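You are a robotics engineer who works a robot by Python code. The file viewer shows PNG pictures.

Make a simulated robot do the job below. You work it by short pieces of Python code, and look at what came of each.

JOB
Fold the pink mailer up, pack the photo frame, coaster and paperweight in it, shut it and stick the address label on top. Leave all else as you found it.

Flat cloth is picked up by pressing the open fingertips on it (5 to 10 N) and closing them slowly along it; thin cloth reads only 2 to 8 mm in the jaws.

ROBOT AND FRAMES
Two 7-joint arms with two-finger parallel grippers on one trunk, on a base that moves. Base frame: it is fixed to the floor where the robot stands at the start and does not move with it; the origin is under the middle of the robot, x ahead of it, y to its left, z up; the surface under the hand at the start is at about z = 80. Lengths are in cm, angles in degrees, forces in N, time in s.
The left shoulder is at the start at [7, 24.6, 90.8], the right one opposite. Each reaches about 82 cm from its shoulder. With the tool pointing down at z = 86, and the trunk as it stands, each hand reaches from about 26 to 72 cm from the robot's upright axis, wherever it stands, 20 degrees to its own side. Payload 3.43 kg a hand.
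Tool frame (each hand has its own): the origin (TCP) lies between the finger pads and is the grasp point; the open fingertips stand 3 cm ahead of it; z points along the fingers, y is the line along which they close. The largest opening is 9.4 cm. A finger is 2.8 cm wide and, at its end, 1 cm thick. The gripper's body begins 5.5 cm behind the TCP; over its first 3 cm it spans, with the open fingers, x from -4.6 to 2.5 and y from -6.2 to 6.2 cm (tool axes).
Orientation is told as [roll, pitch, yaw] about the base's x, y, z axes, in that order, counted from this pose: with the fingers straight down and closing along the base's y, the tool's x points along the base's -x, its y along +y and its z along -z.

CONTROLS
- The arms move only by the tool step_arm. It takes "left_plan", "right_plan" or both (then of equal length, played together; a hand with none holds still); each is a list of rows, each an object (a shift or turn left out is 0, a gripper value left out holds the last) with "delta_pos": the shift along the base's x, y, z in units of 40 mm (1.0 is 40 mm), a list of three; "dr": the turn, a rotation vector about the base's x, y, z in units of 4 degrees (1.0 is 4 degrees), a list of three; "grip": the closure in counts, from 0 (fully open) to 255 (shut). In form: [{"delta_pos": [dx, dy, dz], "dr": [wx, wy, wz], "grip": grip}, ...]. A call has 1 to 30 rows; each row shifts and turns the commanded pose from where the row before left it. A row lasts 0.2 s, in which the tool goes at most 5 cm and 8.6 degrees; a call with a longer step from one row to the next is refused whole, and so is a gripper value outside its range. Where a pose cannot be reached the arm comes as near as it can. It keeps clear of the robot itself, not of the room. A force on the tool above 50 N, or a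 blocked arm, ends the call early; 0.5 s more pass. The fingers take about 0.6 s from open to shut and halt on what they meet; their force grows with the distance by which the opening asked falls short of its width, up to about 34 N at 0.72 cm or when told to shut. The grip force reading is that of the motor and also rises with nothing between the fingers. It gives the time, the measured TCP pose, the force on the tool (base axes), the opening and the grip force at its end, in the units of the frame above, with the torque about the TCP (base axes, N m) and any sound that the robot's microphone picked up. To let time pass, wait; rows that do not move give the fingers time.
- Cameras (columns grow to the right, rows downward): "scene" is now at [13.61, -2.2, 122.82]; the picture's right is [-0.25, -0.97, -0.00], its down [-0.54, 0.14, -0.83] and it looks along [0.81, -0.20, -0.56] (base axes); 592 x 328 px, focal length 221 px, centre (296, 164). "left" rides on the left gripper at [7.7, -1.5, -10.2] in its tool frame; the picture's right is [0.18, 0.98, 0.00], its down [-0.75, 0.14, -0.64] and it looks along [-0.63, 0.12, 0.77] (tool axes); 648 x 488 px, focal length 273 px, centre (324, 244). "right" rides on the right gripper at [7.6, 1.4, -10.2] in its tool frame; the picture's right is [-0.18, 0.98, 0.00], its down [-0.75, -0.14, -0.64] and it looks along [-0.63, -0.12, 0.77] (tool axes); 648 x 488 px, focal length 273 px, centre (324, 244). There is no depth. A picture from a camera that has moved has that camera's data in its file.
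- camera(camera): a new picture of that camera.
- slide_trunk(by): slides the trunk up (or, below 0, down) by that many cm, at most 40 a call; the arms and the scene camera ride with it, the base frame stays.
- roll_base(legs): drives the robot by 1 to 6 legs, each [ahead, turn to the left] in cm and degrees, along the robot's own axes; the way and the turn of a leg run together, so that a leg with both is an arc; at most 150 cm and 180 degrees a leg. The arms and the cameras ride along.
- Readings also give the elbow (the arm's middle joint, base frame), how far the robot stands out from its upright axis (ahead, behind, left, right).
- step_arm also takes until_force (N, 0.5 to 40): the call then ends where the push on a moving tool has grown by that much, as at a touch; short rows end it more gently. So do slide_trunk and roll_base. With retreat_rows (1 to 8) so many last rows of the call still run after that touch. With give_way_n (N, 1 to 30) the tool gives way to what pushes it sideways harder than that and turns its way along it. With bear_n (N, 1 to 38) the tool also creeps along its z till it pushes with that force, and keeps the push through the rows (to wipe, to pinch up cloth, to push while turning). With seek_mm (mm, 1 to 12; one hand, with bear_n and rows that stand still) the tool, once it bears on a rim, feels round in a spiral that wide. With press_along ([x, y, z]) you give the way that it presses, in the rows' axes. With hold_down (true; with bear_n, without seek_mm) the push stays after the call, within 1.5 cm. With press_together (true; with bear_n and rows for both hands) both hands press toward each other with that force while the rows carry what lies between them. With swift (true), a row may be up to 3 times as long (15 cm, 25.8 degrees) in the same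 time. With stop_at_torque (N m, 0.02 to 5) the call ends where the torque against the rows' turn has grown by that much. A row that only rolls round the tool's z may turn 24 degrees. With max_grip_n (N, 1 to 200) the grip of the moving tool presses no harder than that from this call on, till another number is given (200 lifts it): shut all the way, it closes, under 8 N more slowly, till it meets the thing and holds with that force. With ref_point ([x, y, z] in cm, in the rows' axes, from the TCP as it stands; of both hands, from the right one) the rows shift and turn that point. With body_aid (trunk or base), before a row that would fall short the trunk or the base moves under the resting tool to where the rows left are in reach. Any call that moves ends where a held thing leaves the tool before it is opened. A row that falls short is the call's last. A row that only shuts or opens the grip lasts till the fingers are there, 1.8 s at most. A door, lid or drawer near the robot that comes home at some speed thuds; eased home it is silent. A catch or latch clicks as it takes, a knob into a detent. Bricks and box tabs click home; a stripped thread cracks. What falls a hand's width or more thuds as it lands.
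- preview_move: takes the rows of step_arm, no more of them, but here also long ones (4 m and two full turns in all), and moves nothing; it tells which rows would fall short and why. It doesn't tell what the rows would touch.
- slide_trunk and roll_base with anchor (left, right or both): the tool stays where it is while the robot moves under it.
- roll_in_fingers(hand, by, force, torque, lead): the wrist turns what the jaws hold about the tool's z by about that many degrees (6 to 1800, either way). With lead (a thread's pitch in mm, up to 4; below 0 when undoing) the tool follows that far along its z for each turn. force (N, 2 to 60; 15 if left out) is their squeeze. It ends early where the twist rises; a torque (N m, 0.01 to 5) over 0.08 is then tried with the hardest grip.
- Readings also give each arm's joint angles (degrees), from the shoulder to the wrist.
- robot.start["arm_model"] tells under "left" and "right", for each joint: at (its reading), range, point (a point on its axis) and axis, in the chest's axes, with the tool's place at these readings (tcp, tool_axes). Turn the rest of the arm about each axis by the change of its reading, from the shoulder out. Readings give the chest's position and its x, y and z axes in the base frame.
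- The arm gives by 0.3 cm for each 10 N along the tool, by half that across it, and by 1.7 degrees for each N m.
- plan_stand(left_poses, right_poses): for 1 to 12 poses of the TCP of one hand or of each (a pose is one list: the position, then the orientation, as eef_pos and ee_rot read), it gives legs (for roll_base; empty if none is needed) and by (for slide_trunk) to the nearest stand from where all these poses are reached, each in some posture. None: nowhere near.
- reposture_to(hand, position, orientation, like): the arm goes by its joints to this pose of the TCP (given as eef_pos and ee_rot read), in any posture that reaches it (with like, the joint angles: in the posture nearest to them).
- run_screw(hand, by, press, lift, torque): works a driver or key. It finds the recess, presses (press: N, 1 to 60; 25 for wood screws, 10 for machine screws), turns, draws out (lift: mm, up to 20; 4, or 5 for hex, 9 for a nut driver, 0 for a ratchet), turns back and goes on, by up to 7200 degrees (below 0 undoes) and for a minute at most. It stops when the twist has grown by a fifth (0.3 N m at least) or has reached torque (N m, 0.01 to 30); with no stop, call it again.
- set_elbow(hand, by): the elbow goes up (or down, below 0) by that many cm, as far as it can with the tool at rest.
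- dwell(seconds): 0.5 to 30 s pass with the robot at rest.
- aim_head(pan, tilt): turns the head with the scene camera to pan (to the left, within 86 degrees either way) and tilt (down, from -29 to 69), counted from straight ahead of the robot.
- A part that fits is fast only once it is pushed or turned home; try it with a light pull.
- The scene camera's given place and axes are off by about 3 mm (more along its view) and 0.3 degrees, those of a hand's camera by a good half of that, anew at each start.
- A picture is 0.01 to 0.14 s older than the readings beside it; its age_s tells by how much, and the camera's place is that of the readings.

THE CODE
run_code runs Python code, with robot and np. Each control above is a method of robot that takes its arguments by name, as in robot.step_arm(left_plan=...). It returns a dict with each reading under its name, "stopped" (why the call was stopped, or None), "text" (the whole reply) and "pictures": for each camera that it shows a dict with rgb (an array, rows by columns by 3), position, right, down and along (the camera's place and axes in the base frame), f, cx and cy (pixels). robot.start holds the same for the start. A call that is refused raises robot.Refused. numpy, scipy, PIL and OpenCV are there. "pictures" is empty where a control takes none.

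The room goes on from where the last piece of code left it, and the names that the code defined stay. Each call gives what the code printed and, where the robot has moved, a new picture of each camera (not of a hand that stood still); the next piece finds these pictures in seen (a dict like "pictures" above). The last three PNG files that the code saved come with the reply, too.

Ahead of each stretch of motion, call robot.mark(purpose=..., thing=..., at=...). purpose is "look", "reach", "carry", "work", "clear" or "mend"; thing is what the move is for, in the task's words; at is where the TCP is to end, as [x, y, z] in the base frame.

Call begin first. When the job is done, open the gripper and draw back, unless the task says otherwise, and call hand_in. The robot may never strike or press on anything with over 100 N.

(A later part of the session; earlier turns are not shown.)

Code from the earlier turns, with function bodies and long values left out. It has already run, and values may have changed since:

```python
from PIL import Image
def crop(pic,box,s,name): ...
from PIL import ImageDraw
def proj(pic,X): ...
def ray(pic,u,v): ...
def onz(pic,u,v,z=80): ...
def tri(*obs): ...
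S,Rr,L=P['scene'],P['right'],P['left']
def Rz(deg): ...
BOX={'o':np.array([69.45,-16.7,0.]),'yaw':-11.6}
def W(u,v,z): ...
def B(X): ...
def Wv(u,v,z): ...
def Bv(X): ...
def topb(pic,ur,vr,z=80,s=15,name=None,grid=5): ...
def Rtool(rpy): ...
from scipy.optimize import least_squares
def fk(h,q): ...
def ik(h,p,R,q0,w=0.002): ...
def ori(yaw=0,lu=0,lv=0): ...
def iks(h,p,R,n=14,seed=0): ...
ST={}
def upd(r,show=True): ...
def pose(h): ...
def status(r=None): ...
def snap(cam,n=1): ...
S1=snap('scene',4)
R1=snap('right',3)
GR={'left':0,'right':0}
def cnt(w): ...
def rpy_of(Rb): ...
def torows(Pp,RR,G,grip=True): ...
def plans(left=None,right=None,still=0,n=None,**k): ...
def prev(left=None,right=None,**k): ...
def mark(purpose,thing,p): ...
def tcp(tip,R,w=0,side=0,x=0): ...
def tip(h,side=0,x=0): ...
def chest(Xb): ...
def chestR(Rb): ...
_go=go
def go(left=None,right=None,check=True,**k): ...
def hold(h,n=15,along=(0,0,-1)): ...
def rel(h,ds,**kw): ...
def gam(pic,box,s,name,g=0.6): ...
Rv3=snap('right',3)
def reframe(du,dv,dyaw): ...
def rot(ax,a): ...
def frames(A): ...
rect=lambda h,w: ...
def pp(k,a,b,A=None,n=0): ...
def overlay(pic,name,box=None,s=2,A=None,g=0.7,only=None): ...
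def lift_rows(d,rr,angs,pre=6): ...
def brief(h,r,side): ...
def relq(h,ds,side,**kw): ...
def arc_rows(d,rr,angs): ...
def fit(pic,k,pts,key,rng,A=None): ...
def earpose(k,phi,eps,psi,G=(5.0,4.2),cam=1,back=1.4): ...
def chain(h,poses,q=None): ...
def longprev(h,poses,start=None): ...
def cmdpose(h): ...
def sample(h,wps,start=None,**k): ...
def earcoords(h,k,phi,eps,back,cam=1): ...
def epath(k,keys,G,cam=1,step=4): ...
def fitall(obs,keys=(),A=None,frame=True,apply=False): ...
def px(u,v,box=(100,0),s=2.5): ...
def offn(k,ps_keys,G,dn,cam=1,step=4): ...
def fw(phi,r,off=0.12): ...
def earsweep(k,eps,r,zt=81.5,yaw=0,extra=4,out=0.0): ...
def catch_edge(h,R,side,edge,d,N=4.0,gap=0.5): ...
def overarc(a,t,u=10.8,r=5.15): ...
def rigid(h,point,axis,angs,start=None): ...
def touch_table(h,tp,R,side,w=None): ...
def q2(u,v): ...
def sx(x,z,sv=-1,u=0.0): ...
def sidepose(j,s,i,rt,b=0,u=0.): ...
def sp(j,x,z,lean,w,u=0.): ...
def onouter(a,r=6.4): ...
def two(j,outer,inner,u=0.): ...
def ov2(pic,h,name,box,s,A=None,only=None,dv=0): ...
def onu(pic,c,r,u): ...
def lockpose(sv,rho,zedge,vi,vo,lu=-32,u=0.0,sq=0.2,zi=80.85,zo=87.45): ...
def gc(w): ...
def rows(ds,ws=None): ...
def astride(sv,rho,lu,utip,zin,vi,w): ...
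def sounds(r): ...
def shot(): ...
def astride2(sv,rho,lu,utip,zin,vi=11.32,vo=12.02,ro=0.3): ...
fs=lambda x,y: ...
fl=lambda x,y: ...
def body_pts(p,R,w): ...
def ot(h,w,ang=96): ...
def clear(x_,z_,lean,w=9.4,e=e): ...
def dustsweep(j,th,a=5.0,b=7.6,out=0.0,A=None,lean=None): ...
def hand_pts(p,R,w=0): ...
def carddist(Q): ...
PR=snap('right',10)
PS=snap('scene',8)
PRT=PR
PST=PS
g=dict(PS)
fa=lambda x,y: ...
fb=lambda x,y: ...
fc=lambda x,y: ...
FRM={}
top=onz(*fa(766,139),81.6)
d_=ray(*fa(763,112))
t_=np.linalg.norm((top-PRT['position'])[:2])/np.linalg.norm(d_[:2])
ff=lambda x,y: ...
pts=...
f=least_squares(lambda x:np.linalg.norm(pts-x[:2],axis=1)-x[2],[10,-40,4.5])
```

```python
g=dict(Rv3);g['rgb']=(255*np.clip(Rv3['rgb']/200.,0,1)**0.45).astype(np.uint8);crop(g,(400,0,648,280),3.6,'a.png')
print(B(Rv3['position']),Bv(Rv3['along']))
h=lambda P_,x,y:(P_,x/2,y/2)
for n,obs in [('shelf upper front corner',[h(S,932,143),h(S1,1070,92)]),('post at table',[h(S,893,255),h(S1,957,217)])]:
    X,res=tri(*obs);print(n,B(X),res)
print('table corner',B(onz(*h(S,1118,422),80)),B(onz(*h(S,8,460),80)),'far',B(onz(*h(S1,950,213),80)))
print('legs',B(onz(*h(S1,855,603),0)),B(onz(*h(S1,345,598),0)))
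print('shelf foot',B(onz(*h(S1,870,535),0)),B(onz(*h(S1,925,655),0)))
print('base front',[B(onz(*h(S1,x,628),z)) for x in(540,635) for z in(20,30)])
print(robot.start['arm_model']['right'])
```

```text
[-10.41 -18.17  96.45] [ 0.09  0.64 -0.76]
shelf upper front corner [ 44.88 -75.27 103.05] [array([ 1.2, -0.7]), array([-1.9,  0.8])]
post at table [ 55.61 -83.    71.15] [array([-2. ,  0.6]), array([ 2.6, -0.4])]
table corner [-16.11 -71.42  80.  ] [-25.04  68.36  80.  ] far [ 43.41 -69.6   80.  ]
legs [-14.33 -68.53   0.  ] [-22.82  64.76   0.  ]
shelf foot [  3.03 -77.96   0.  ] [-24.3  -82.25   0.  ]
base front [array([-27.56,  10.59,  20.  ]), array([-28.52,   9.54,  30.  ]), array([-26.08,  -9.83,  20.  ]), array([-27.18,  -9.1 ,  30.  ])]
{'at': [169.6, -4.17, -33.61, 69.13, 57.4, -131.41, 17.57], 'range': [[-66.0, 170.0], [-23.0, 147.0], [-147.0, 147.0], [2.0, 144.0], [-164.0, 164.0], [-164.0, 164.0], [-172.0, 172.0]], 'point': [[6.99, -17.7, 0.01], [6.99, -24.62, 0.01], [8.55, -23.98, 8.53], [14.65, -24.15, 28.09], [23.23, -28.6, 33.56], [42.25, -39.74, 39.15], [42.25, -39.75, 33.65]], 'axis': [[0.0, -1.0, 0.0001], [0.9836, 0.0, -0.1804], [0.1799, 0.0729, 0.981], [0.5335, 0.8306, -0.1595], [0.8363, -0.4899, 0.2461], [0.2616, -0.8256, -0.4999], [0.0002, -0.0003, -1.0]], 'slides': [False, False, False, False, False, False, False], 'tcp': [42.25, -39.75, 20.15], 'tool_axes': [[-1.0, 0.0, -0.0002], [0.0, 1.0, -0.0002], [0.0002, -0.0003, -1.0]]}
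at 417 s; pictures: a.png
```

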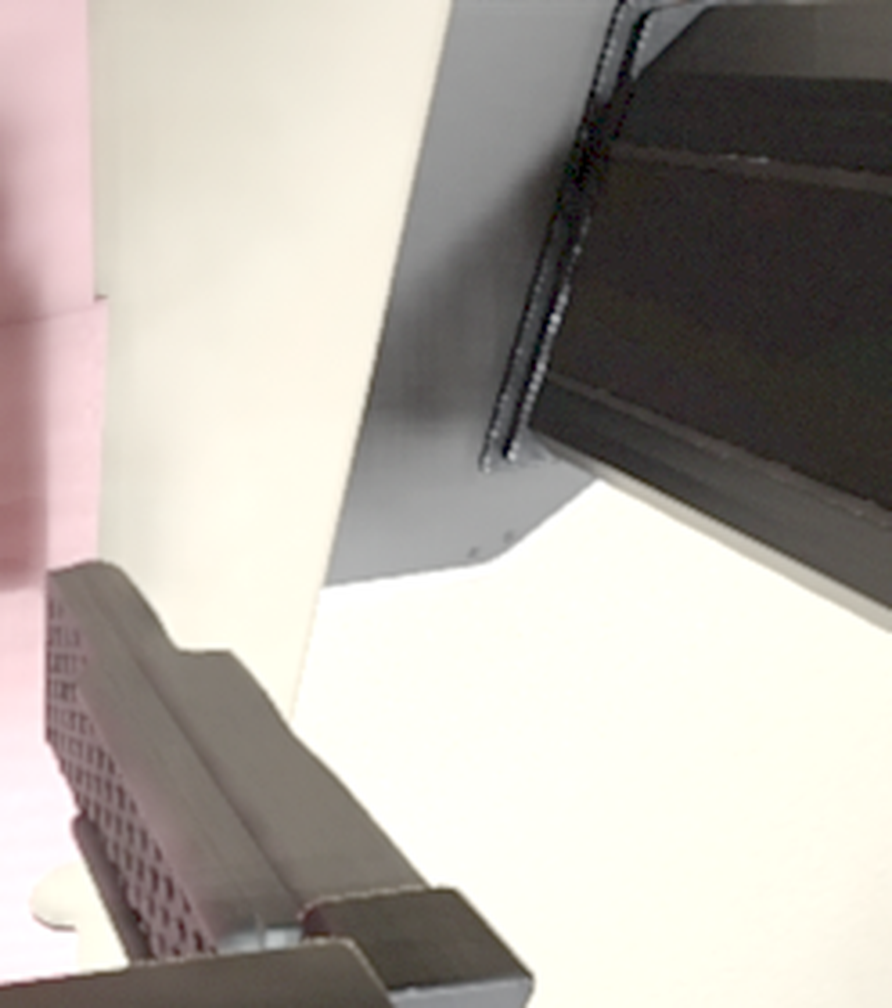

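```python
for z in(20,30): print('column foot',[B(onz(Rv3,400+x/3.6,y/3.6,z)) for x,y in[(530,428),(632,78)]])
def base_now(): 
    x,y,hd=ST['robot x, y, heading'];p=B([x,y,0]);return np.array([p[0],p[1],hd-BOX['yaw']])
HOME=np.array(ST['robot x, y, heading'])
def drive(s,legs,n=10):
    s=np.array(s,float);out=[s.copy()]
    for L_,t in legs:
        for i in range(n):
            hm=np.radians(s[2]+t/n/2);s=s+[L_/n*np.cos(hm),L_/n*np.sin(hm),t/n];out.append(s.copy())
    return np.array(out)
s0=base_now();goal=np.array([-37.5,-19.0,-24.0])
def solve(s0,goal,L1):
    f=least_squares(lambda x:drive(s0,[(L1,x[0]),(x[1],x[2])],40)[-1]-goal,[-60,18,30]);return [[L1,float(f.x[0])],[float(f.x[1]),float(f.x[2])]]
for L1 in(-3,0,4): print(L1,solve(s0,goal,L1))
legs=[[0,float(np.degrees(np.arctan2(goal[1]-s0[1],goal[0]-s0[0]))-s0[2])],[float(np.linalg.norm(goal[:2]-s0[:2])),0]];legs.append([0,float(goal[2]-s0[2]-legs[0][1])]);print(legs)
RLt=ori(-58,lv=3);RRt=ori(105,lv=-3)
lw=[(np.array([-5,17.5,99.]),ori(-20,lu=-8,lv=12),0),(np.array([-11,12.0,99.]),RLt,0)]
rw=[(np.array([0,-38,96.]),ori(30),7),(np.array([-7,-22,99.]),ori(75),5),(np.array([-9,-11.0,99.]),RRt,5)]
prev(left=lw,right=rw,v=3.5,w=8,smooth=0.3)
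```

```text
column foot [array([-63.13,   8.43,  20.  ]), array([-61.05, -11.36,  20.  ])]
column foot [array([-56.23,   4.95,  30.  ]), array([-54.43, -12.25,  30.  ])]
-3 [[-3, -76.9363857740887], [25.188698881239436, 48.5516094250197]]
0 [[0, -80.52639629031786], [22.52688372620326, 52.14161994128001]]
4 [[4, -85.22983898719043], [18.97771386980735, 56.84506263814293]]
[[0, -54.455586319716645], [21.75801595893038, 0], [0, 26.07080997066914]]
13 rows
every row is in reach
at 417 s; pictures: scene
```

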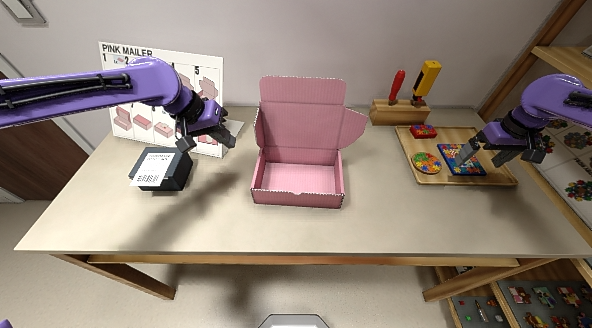

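```python
mark('reach','photo frame',[13.5,-52,86])
r=go(left=lw,right=rw,v=3.5,w=8,smooth=0.3)
print('elbows',B(ST['left_elbow']),B(ST['right_elbow']),ST['stands out'],ST['chest position'])
s0=base_now()
def ride(X,s):
    d=Rz(s[2]-s0[2])@(np.array(X)-[s0[0],s0[1],0]);return d+[s[0],s[1],0]
path=drive(s0,legs,8)
lid=np.array([pp(k_,a,b,{'DL':84}) for k_,as_,bs in[('LID',np.linspace(0,14.85,6),np.linspace(-10.75,10.75,9)),('T',[3,6.7],np.linspace(-10.3,10.3,9)),('DR',[3,6.3],[7,10,13]),('DL',[3,6.3],[7,10,13])] for a in as_ for b in bs])
for h in('left','right'):
    sv=1 if h=='left' else -1
    sh=np.array([s0[0],s0[1],0])+Rz(s0[2])@[7,sv*24.6,ST['chest position'][2]];el=B(ST[h+'_elbow']);p,R=pose(h);wr=p-19*R[:,2]
    pts=np.r_[np.linspace(sh,el,6),np.linspace(el,wr,6),np.linspace(wr,p,4),[p+R@[7.7,0,-10.2]]]
    allp=np.array([[ride(X,s) for X in pts] for s in path]).reshape(-1,3)
    print(h,'nearest to lid',np.linalg.norm(allp[:,None]-lid[None],axis=2).min().round(1),'min v',allp[:,1].min().round(1),'card',round(carddist(allp),1))
```

```text
t 421.3 stopped: None
  left p [-11.27  12.09  99.33] z [ 0.   -0.05 -1.  ] x [-0.53  0.85 -0.05] F [-0.5  0.3 -0.1] w 0.01 g 26.8 q [145, 36, 54, 116, -23, -88, 23]
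  right p [ -8.99 -11.09  98.97] z [ 0.    0.05 -1.  ] x [ 0.26 -0.97 -0.05] F [-0.1 -0.   0.4] w 5.04 g 0.0 q [145, 36, 53, 115, -24, -88, -16]
  > left joints allow a turn about the tool's z of: [260.0, -180.0]
  > right joints allow a turn about the tool's z of: [220.0, -220.0]
  > stops so far: 1, the hardest at 63 N
elbows [-31.68  38.92 124.37] [-25.49 -40.62 124.36] [47.1, 27.2, 47.5, 47.4] [21.22, -3.96, 105.01]
left nearest to lid 8.2 min v -43.3 card 30.4
right nearest to lid 17.4 min v -65.3 card 44.6
at 421 s; pictures: scene, right, left
```

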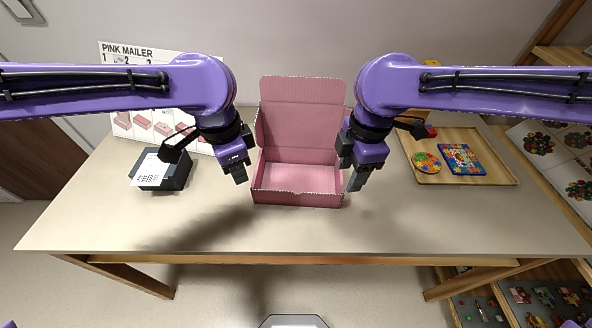

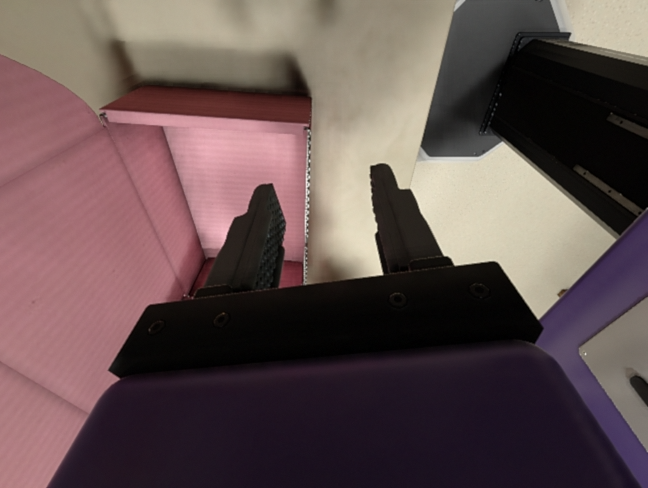

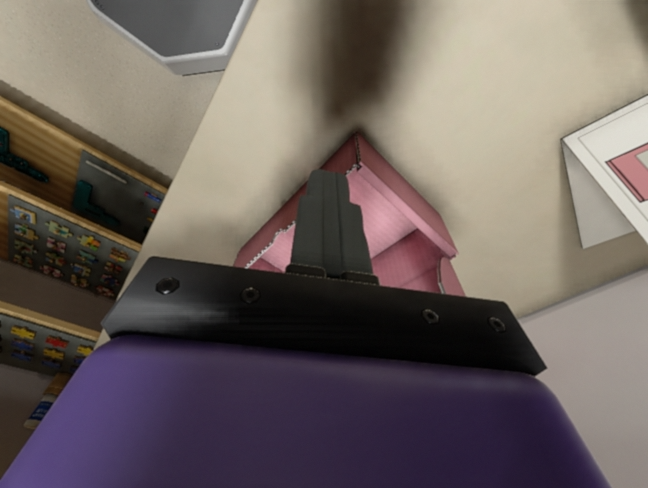

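```python
goal=np.array([-37.5,-17.5,-24.0])
legs=[[0,float(np.degrees(np.arctan2(goal[1]-s0[1],goal[0]-s0[0]))-s0[2])],[float(np.linalg.norm(goal[:2]-s0[:2])),0]];legs.append([0,float(goal[2]-s0[2]-legs[0][1])]);print(legs)
LEGS=legs;S0=s0.copy()
r=upd(robot.roll_base(legs=legs))
print(base_now(),'elbows',B(ST['left_elbow']),B(ST['right_elbow']))
PS=snap('scene',8)
im=Image.fromarray(PS['rgb']).resize((1184,656),Image.LANCZOS);d=ImageDraw.Draw(im)
FR4=[B(onz(*fa(*q),81.25)) for q in[(766,139),(62,283),(366,848),(876,770)]];print(FR4)
for X in FR4+[pp('F',7.25,11.55),pp('F',7.25,-11.55),pp('T',0,-10.3),pp('T',0,10.3)]:
    a,b=proj(PS,W(*X))*2;d.ellipse([a-2,b-2,a+2,b+2],fill=(0,255,0))
im.save('a.png')
```

```text
[[0, -51.78076663430412], [20.630235609510162, 0], [0, 23.395990285256616]]
t 427.1 stopped: None
  left p [  4.59 -24.02  99.24] z [-0.03 -0.05 -1.  ] x [-0.06  1.   -0.05] F [-0.1  1.  -1. ] w 0.01 g 26.7 q [145, 37, 54, 116, -23, -88, 23]
  right p [ -4.54 -45.51  99.05] z [ 0.03  0.04 -1.  ] x [-0.24 -0.97 -0.05] F [-0.3  0.6 -0.5] w 5.04 g 0.0 q [145, 36, 53, 115, -24, -88, -16]
  > stops so far: 1, the hardest at 63 N
[-37.63 -17.51 -24.32] elbows [ -0.54   9.54 124.28] [-33.37 -63.39 123.98]
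[array([  6.8 , -47.16,  81.25]), array([  7.42, -57.1 ,  81.25]), array([ 20.47, -56.39,  81.25]), array([ 19.78, -46.41,  81.25])]
at 427 s; pictures: scene, right, left, a.png
```

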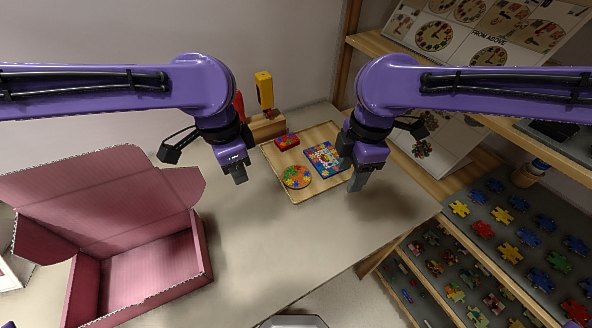

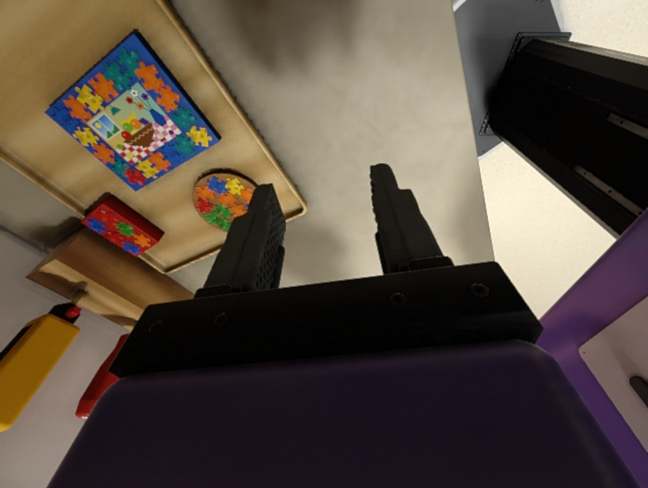

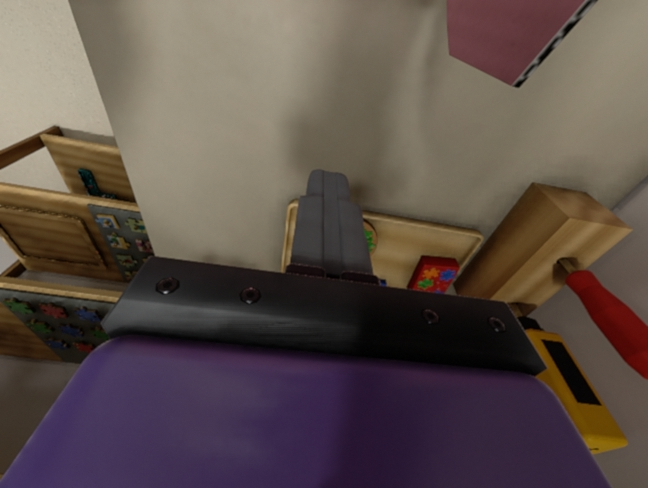

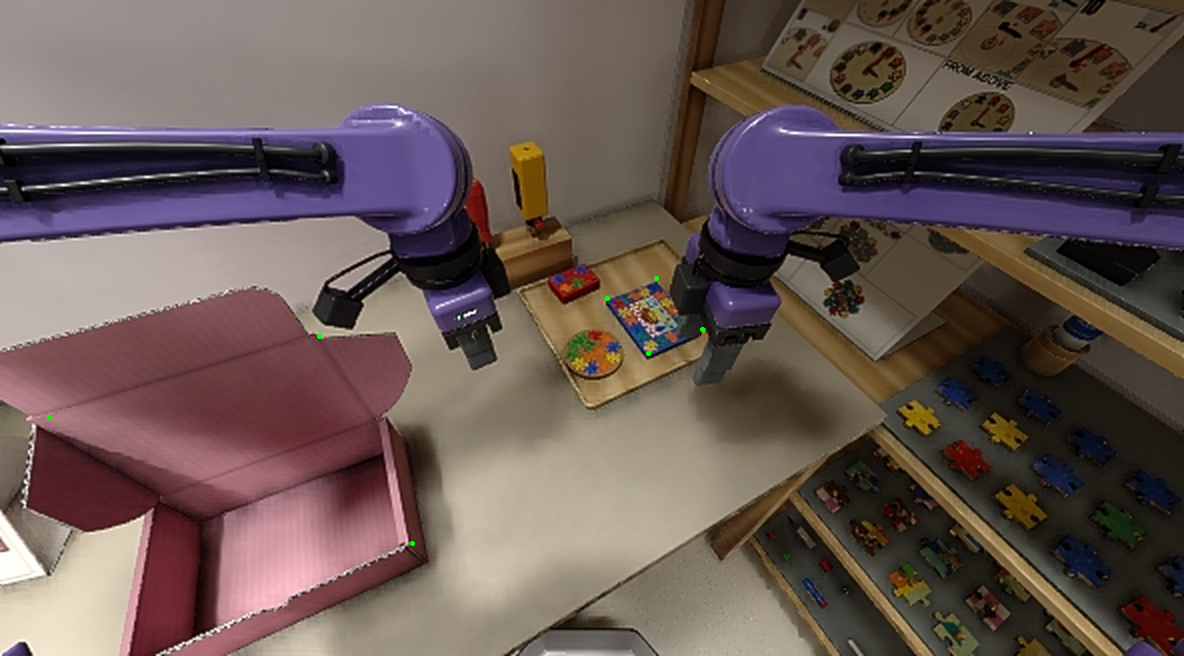

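```python
import inspect
status()
print(BOX, GR)
```

```text
t 427.1 stopped: None
  left p [  4.59 -24.02  99.24] z [-0.03 -0.05 -1.  ] x [-0.06  1.   -0.05] F [-0.1  1.  -1. ] w 0.01 g 26.7 q [145, 37, 54, 116, -23, -88, 23]
  right p [ -4.54 -45.51  99.05] z [ 0.03  0.04 -1.  ] x [-0.24 -0.97 -0.05] F [-0.3  0.6 -0.5] w 5.04 g 0.0 q [145, 36, 53, 115, -24, -88, -16]
  > stops so far: 1, the hardest at 63 N
{'o': array([ 71.29, -15.28,   0.  ]), 'yaw': np.float64(-15.384776349047506)} {'left': 255, 'right': 120}
at 427 s; pictures: none, as the robot has not moved
```

```python
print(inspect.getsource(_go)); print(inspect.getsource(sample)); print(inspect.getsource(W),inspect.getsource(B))
PS=snap('scene',4);PL=snap('left',3);PR=snap('right',3)
crop(PS,(0,0,592,328),2,'/tmp/s.png');crop(PL,(0,0,648,488),1.5,'/tmp/l.png');crop(PR,(0,0,648,488),1.5,'/tmp/r.png')
print(FR4)
print({k:v for k,v in ST.items() if k!='text'})
```

```text
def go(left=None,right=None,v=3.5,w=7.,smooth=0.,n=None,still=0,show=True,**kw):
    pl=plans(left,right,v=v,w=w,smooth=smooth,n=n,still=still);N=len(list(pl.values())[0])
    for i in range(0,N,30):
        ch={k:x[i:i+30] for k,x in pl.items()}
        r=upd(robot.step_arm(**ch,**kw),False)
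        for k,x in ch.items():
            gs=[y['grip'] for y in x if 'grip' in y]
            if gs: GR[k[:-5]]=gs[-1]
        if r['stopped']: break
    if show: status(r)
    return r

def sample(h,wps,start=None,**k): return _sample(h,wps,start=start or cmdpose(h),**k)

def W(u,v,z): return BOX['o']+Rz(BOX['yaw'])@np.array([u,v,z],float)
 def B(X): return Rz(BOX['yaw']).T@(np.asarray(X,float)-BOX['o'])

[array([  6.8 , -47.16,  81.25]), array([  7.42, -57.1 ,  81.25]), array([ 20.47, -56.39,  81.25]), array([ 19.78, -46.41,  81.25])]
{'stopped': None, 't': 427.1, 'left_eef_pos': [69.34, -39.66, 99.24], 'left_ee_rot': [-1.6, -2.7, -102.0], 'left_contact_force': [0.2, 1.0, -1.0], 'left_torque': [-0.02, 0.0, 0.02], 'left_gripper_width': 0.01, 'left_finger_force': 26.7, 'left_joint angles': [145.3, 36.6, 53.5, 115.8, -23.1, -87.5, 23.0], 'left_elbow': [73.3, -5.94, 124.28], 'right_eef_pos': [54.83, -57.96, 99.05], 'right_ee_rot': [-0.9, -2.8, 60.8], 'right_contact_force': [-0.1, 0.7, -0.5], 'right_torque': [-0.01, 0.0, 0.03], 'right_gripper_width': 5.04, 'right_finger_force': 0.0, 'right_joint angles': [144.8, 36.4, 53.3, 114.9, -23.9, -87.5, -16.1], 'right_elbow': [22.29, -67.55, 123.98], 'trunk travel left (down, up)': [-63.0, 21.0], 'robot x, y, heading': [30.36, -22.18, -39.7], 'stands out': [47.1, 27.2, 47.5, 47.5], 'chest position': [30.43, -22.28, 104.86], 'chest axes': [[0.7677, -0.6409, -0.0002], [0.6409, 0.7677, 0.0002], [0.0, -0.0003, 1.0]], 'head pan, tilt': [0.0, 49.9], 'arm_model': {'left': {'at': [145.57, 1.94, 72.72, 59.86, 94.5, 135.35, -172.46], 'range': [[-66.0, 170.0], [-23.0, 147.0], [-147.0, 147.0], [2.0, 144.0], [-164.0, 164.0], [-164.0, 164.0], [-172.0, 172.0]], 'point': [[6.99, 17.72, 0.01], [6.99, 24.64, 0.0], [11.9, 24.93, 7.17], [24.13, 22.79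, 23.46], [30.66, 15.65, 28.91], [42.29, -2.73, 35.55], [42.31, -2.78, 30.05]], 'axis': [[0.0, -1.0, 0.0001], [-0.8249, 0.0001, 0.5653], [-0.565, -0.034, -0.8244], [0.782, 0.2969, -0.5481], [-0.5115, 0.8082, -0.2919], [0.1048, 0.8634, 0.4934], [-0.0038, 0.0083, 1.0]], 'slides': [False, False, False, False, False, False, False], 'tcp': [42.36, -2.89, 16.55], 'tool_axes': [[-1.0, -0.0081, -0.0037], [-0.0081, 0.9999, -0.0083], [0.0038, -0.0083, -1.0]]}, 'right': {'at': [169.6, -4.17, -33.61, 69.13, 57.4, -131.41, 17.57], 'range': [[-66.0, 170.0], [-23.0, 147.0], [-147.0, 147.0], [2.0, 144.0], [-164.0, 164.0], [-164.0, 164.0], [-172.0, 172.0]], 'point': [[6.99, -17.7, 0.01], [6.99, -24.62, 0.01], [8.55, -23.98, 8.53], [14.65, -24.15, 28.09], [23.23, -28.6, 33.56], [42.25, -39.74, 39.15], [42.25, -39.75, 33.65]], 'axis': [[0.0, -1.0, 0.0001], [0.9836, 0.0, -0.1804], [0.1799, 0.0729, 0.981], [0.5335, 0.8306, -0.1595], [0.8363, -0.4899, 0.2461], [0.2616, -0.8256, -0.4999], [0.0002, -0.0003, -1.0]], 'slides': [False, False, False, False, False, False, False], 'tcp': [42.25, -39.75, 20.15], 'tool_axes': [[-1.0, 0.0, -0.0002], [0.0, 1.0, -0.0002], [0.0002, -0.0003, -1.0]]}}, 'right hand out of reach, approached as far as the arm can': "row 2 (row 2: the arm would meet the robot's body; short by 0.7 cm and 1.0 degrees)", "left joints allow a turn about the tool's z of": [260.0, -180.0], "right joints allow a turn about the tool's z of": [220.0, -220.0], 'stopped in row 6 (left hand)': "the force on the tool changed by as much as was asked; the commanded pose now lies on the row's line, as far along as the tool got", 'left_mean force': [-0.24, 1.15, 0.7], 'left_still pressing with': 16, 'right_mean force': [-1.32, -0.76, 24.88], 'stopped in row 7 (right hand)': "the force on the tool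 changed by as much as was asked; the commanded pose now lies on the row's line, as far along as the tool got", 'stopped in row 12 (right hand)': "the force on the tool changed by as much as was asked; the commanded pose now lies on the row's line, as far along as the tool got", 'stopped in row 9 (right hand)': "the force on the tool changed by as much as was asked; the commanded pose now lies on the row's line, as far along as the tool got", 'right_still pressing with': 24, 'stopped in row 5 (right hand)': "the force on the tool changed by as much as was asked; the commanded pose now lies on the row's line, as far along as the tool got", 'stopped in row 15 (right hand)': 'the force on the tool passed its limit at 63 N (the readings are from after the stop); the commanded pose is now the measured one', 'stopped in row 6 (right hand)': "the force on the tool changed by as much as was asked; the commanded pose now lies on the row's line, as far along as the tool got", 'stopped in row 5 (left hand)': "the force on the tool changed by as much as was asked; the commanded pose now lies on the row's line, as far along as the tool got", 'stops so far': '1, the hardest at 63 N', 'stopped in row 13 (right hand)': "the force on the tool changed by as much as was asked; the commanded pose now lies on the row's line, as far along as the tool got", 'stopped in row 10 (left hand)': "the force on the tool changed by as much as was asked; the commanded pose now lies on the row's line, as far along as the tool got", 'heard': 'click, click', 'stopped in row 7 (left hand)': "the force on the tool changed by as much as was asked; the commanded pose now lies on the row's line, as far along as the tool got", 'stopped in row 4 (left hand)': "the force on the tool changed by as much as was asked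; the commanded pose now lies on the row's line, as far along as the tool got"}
at 427 s; pictures: s.png, l.png, r.png
```

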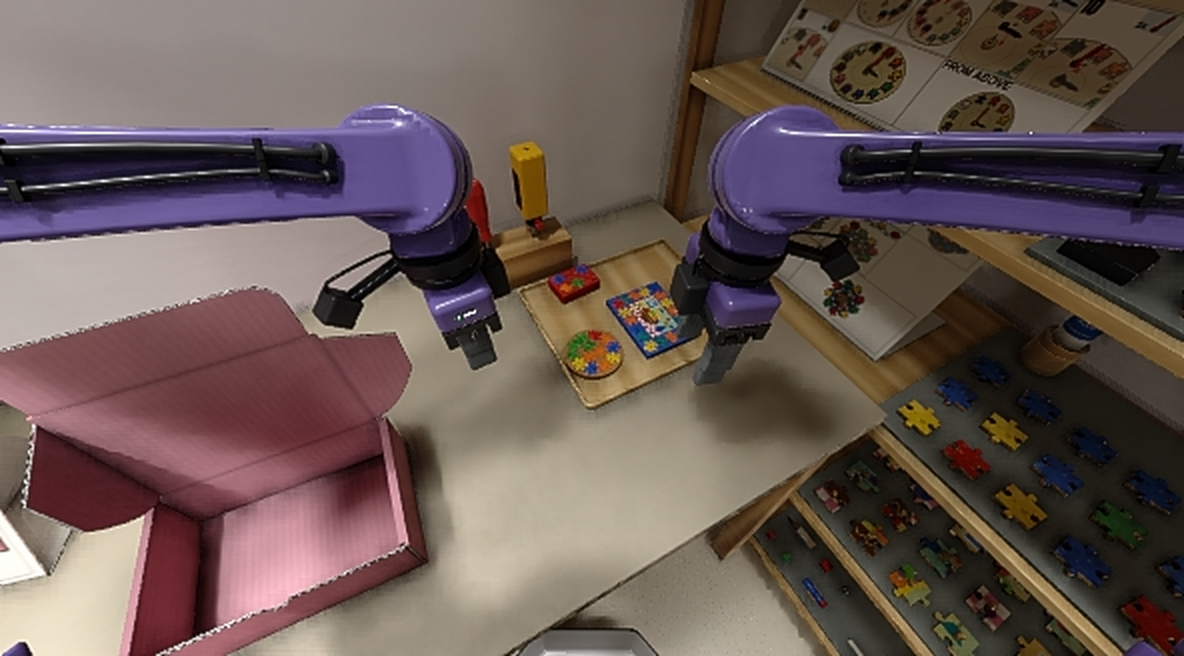

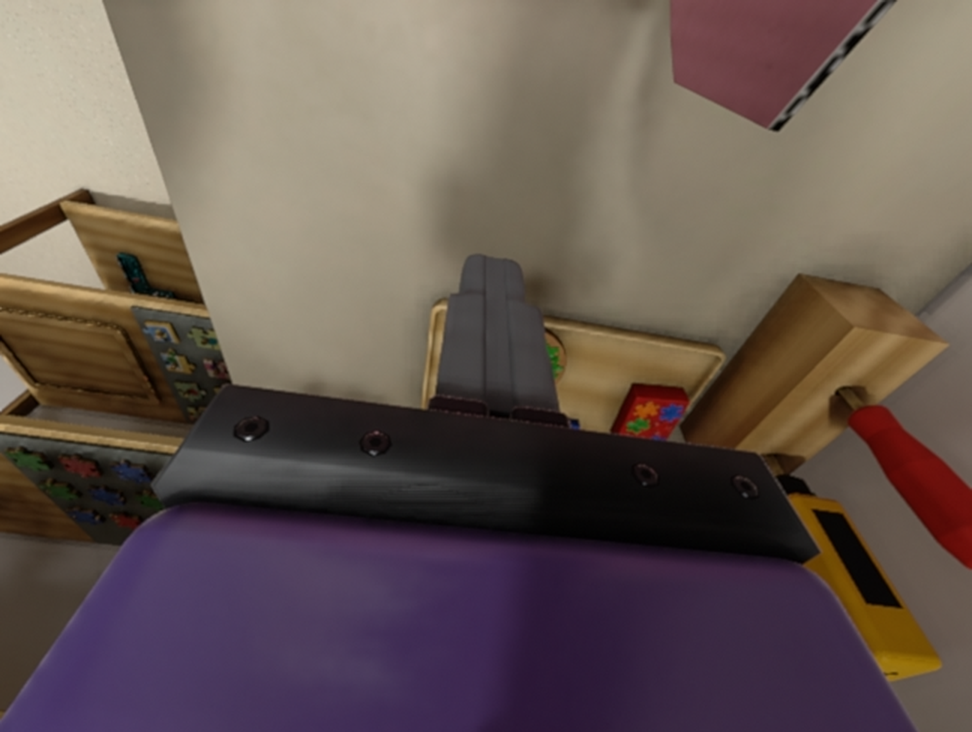

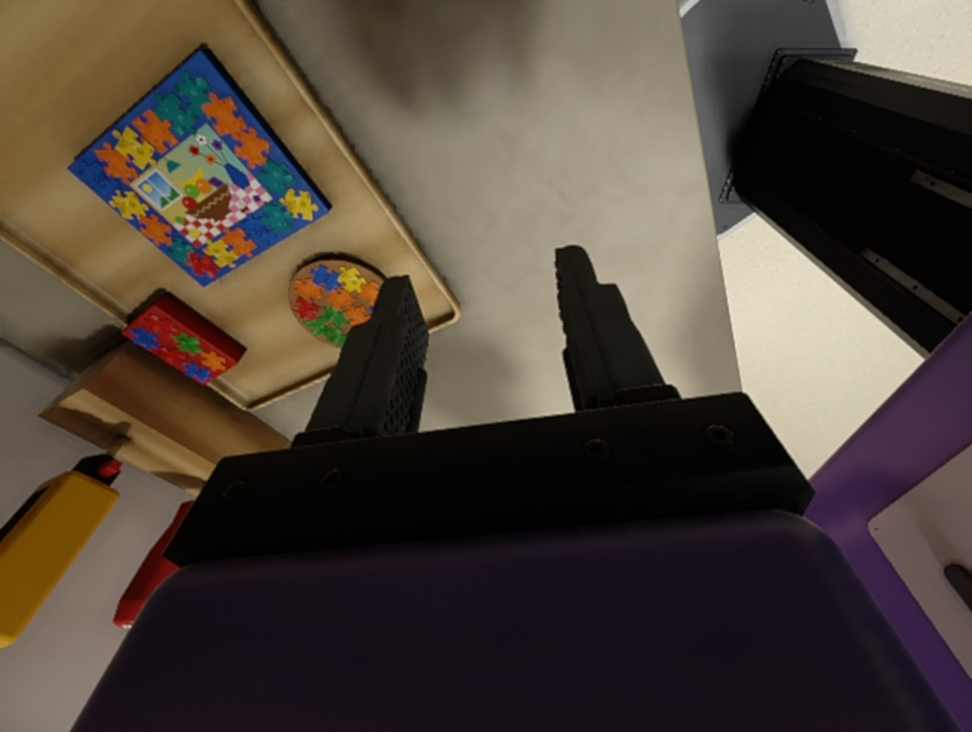

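```python
FC=np.mean(FR4,0);FY=3.3
ea=np.array([np.cos(np.radians(FY)),np.sin(np.radians(FY)),0]);en=np.array([-ea[1],ea[0],0])
print(FC,B(ST['left_elbow']),B(ST['right_elbow']))
# overlay on right cam
def mk(pic,pts,name,box,s):
    im=Image.fromarray(pic['rgb']).crop(box);im=im.resize((int(im.width*s),int(im.height*s)),Image.LANCZOS);d=ImageDraw.Draw(im)
    for p in pts:
        x,y=proj(pic,W(*p));x=(x-box[0])*s;y=(y-box[1])*s
        d.line([x-5,y,x+5,y],fill=(255,0,255));d.line([x,y-5,x,y+5],fill=(255,0,255))
    im.save(name)
co=[np.array([11.04+4.53*np.cos(a),-39.93+4.53*np.sin(a),81.05]) for a in np.arange(0,6.28,0.5236)]
mk(PR,FR4+co,'/tmp/r.png',(20,10,320,270),4)
topb(PR,(2,32),(-62,-33),z=81.25,s=30,name='/tmp/t.png',grid=2)
```

```text
[ 13.62 -51.76  81.25] [ -0.54   9.54 124.28] [-33.37 -63.39 123.98]
at 427 s; pictures: r.png, t.png
```

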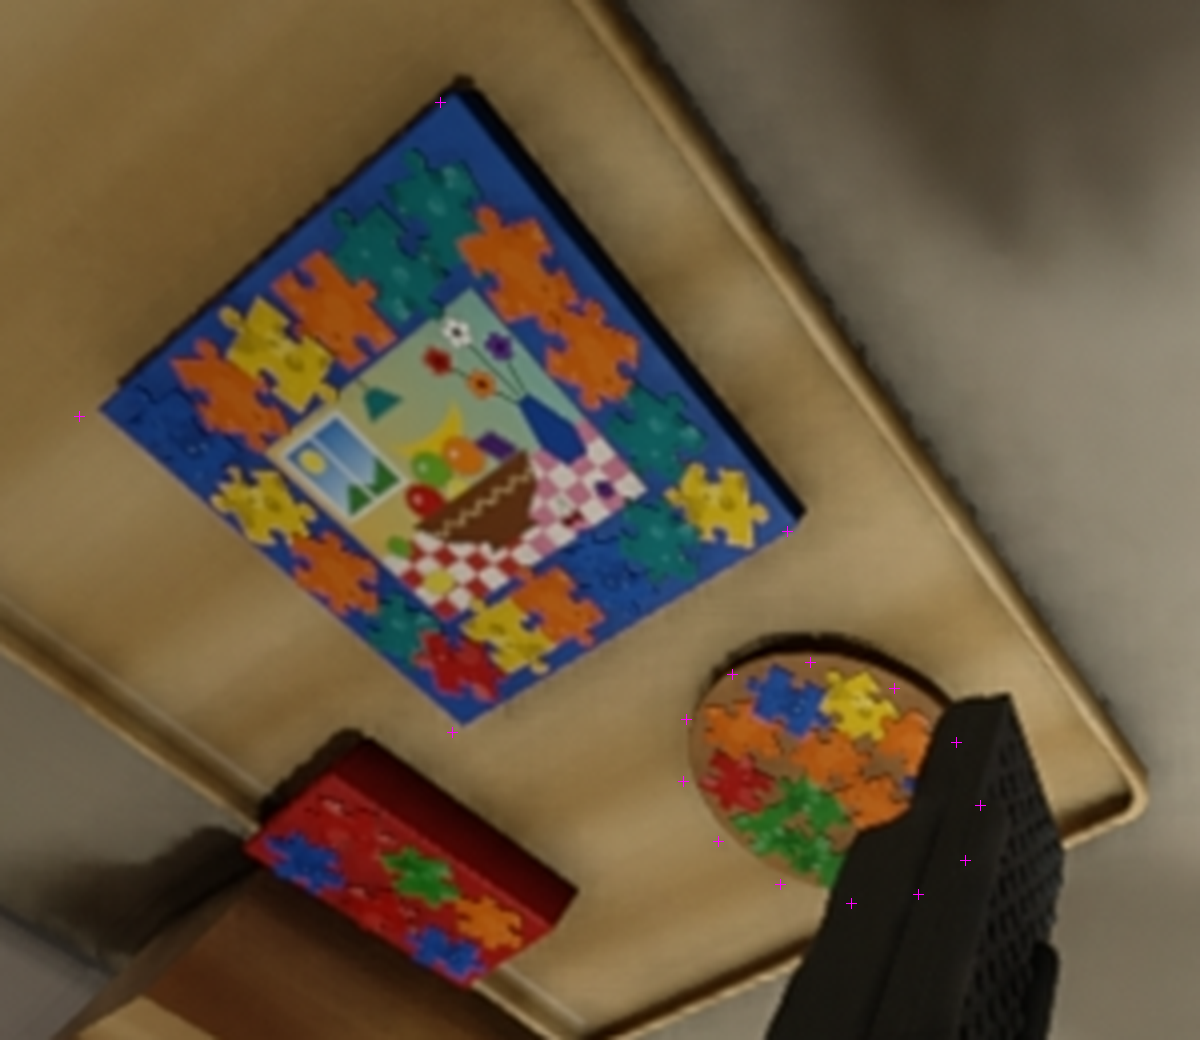

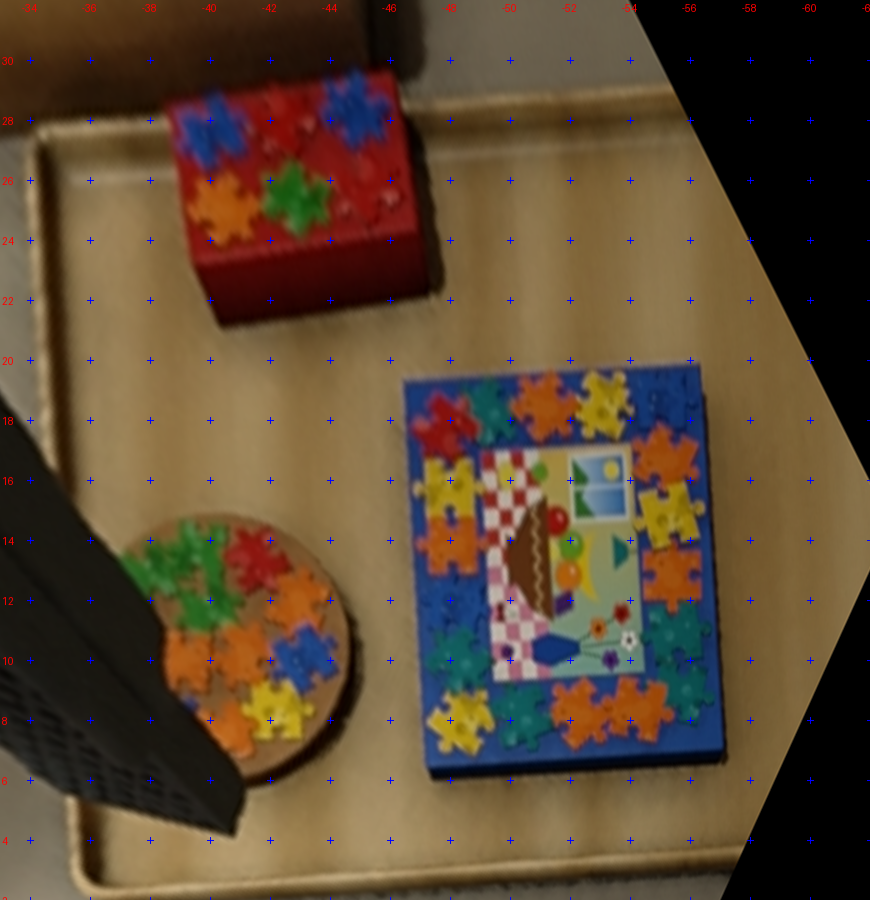

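```python
FC=np.array([13.35,-51.75,81.1])
def sidecontact(h,a,gap,z,lean_out=3,lean_u=0,c=None,fy=None,half=5.0):
    c=FC if c is None else c;fy=FY if fy is None else fy
    s=1 if h=='left' else -1
    R=Rz(fy)@ori(-90*s,lu=lean_u,lv=s*lean_out)
    pt=np.array([c[0],c[1],0])+Rz(fy)@np.array([a,s*(half+gap),0]);pt[2]=z
    return pt-R@np.array([-1.4,0,3.0]),R
L1=sidecontact('left',2.7,0.45,83.6,3,-8);R1_=sidecontact('right',0.4,0.6,83.6,3,0)
print(L1,R1_)
pl,Rl=pose('left');pr,Rr=pose('right')
wl=[(np.array([11.5,-40,94.5]),L1[1]),(L1[0]+[0,0,2.5],L1[1]),L1]
wr=[(np.array([10.5,-56.5,94.0]),R1_[1]),(R1_[0]+[0,0,2.5],R1_[1]),R1_]
prev(wl,wr,smooth=0.5)
def unchest(X): return B(np.array(ST['chest position'])+np.array(ST['chest axes']).T@X)
def elbows(h,poses,q=None):
    q=np.array(ST[h+'_joint angles'] if q is None else q)
    for p,R in poses:
        q,e1,e2=ik(h,chest(p),chestR(R),q);pts=fk(h,q)[2]
        print(h,p.round(1),q.round(0),round(e1,2),'elbow',unchest(pts[3]).round(1),'wrist',unchest(pts[5]).round(1))
elbows('left',[(pl,Rl)]+wl+[sidecontact('left',1.9,0,80.5,3,-8)])
elbows('right',[(pr,Rr)]+wr+[sidecontact('right',0.4,0,80.5,3,0)])
Lc=sidecontact('left',1.9,0,80.5,3,-8);Rc=sidecontact('right',0.4,0,80.5,3,0)
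prev([L1,Lc],[R1_,Rc])
```

```text
(array([ 15.23, -44.63,  86.49]), array([[-0.05,  0.99,  0.14],
       [ 1.  ,  0.06, -0.04],
       [-0.05,  0.14, -0.99]])) (array([ 14.16, -58.87,  86.52]), array([[ 0.06, -1.  , -0.  ],
       [-1.  , -0.06,  0.05],
       [-0.05,  0.  , -1.  ]]))
9 rows
every row is in reach
left [  4.6 -24.   99.2] [145.  37.  54. 115. -23. -88.  23.] 0.0 elbow [ -0.5   9.5 124.2] wrist [  5.1 -23.1 118.2]
left [ 11.5 -40.   94.5] [127.   6.  55.  81. -31. -82.  20.] 0.0 elbow [  1.2  -7.4 121.2] wrist [  8.8 -39.2 113.3]
left [ 15.2 -44.6  89. ] [115.  -3.  54.  61. -33. -82.  14.] 0.0 elbow [  1.7 -12.9 115.4] wrist [ 12.5 -43.8 107.8]
left [ 15.2 -44.6  86.5] [113.  -4.  53.  62. -35. -79.  14.] 0.0 elbow [  2.  -13.2 114.3] wrist [ 12.5 -43.8 105.3]
left [ 14.5 -45.1  83.4] [110.  -5.  51.  62. -37. -75.  14.] 0.0 elbow [  2.  -14.  112.9] wrist [ 11.8 -44.3 102.2]
right [ -4.5 -45.5  99. ] [145.  36.  53. 115. -24. -88. -16.] 0.0 elbow [-33.4 -63.3 124.1] wrist [ -5.1 -46.3 118. ]
right [ 10.5 -56.5  94. ] [119.  24.  57.  70. -26. -97. -53.] 0.0 elbow [-22.5 -61.8 116.6] wrist [ 10.6 -57.5 113. ]
right [ 14.2 -58.9  89. ] [109.  17.  57.  55. -27. -95. -60.] 0.0 elbow [-19.1 -60.  112.4] wrist [ 14.2 -59.9 108. ]
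right [ 14.2 -58.9  86.5] [107.  17.  56.  55. -30. -92. -62.] 0.0 elbow [-18.8 -60.1 111.4] wrist [ 14.2 -59.9 105.5]
right [ 14.1 -58.3  83.4] [104.  17.  56.  56. -32. -88. -62.] 0.0 elbow [-18.5 -60.1 110.1] wrist [ 14.2 -59.3 102.4]
9 rows
every row is in reach
at 427 s; pictures: scene
```

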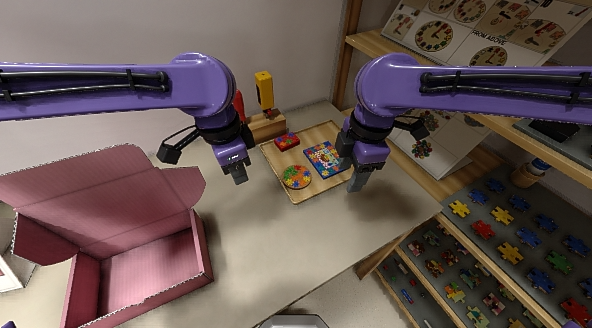

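```python
L1=sidecontact('left',2.7,0.45,84.2,3,-8);R1_=sidecontact('right',0.4,0.6,84.2,3,0)
wl=[(np.array([11.0,-40,94.5]),L1[1]),(L1[0]+[0,0,2.0],L1[1]),L1]
wr=[(np.array([10.5,-56.5,94.0]),R1_[1]),(R1_[0]+[0,0,2.0],R1_[1]),R1_]
mark('reach','photo frame',Rc[0])
r=go(wl,wr,v=3.0,smooth=0.5,until_force=None) if False else go(wl,wr,v=3.0,smooth=0.5)
print(B(ST['left_elbow']),B(ST['right_elbow']),ST['chest position'])
```

```text
t 429.6 stopped: None
  left p [ 15.16 -44.59  87.05] z [ 0.14 -0.04 -0.99] x [-0.05  1.   -0.05] F [0.2 0.5 0.5] w 0.01 g 26.5 q [113, -4, 53, 62, -35, -79, 14]
  right p [ 14.26 -58.78  87.17] z [-0.01  0.05 -1.  ] x [ 0.06 -1.   -0.05] F [ 0.1 -0.2  0.4] w 5.04 g 0.0 q [107, 17, 57, 54, -29, -93, -61]
  > left joints allow a turn about the tool's z of: [200.0, -160.0]
  > right joints allow a turn about the tool's z of: [260.0, -120.0]
  > stops so far: 1, the hardest at 63 N
[  2.08 -13.01 114.73] [-18.75 -60.02 111.55] [30.45, -22.33, 105.06]
at 430 s; pictures: scene, right, left
```

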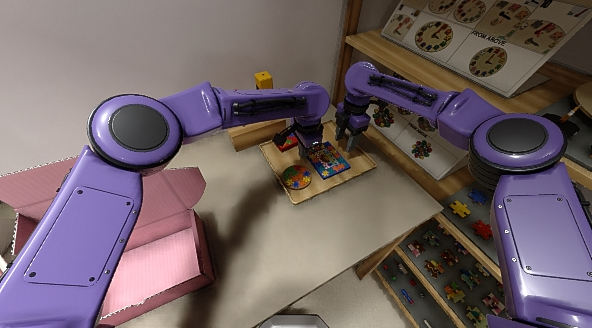

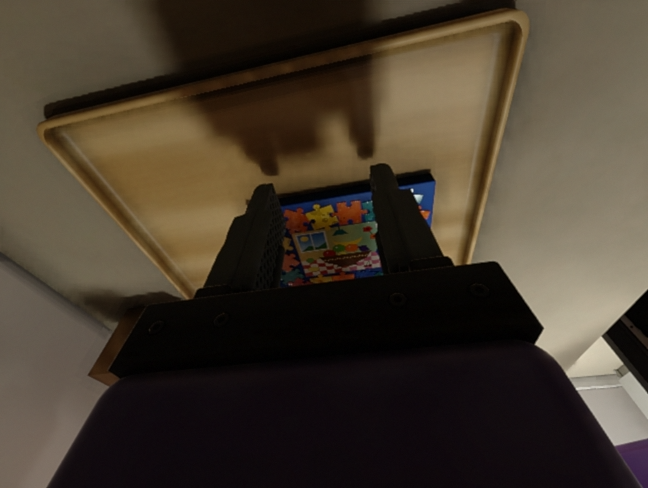

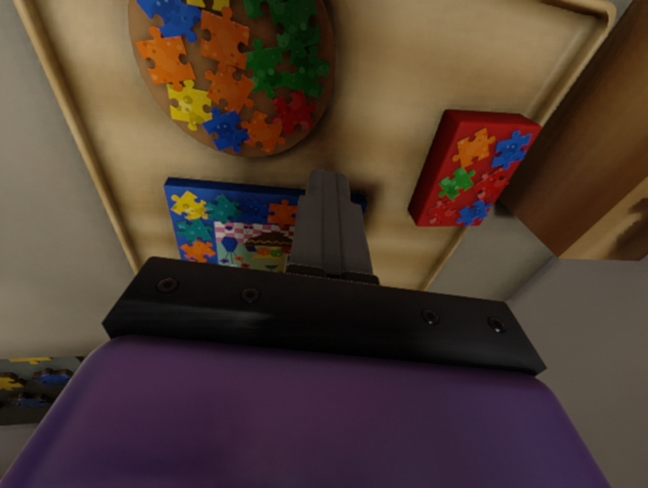

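```python
PL2=snap('left',4);PR2=snap('right',4);PS2=snap('scene',4)
def bright(pic,g=1.6):
    p=dict(pic);p['rgb']=(255*(pic['rgb']/255.)**(1/g)).astype(np.uint8);return p
mk(bright(PL2),FR4+co,'/tmp/l.png',(110,0,630,280),2.5)
mk(bright(PR2),FR4,'/tmp/r.png',(220,130,470,300),4)
crop(bright(PS2),(0,80,260,328),4,'/tmp/s.png')
```

```text
at 430 s; pictures: l.png, r.png, s.png
```

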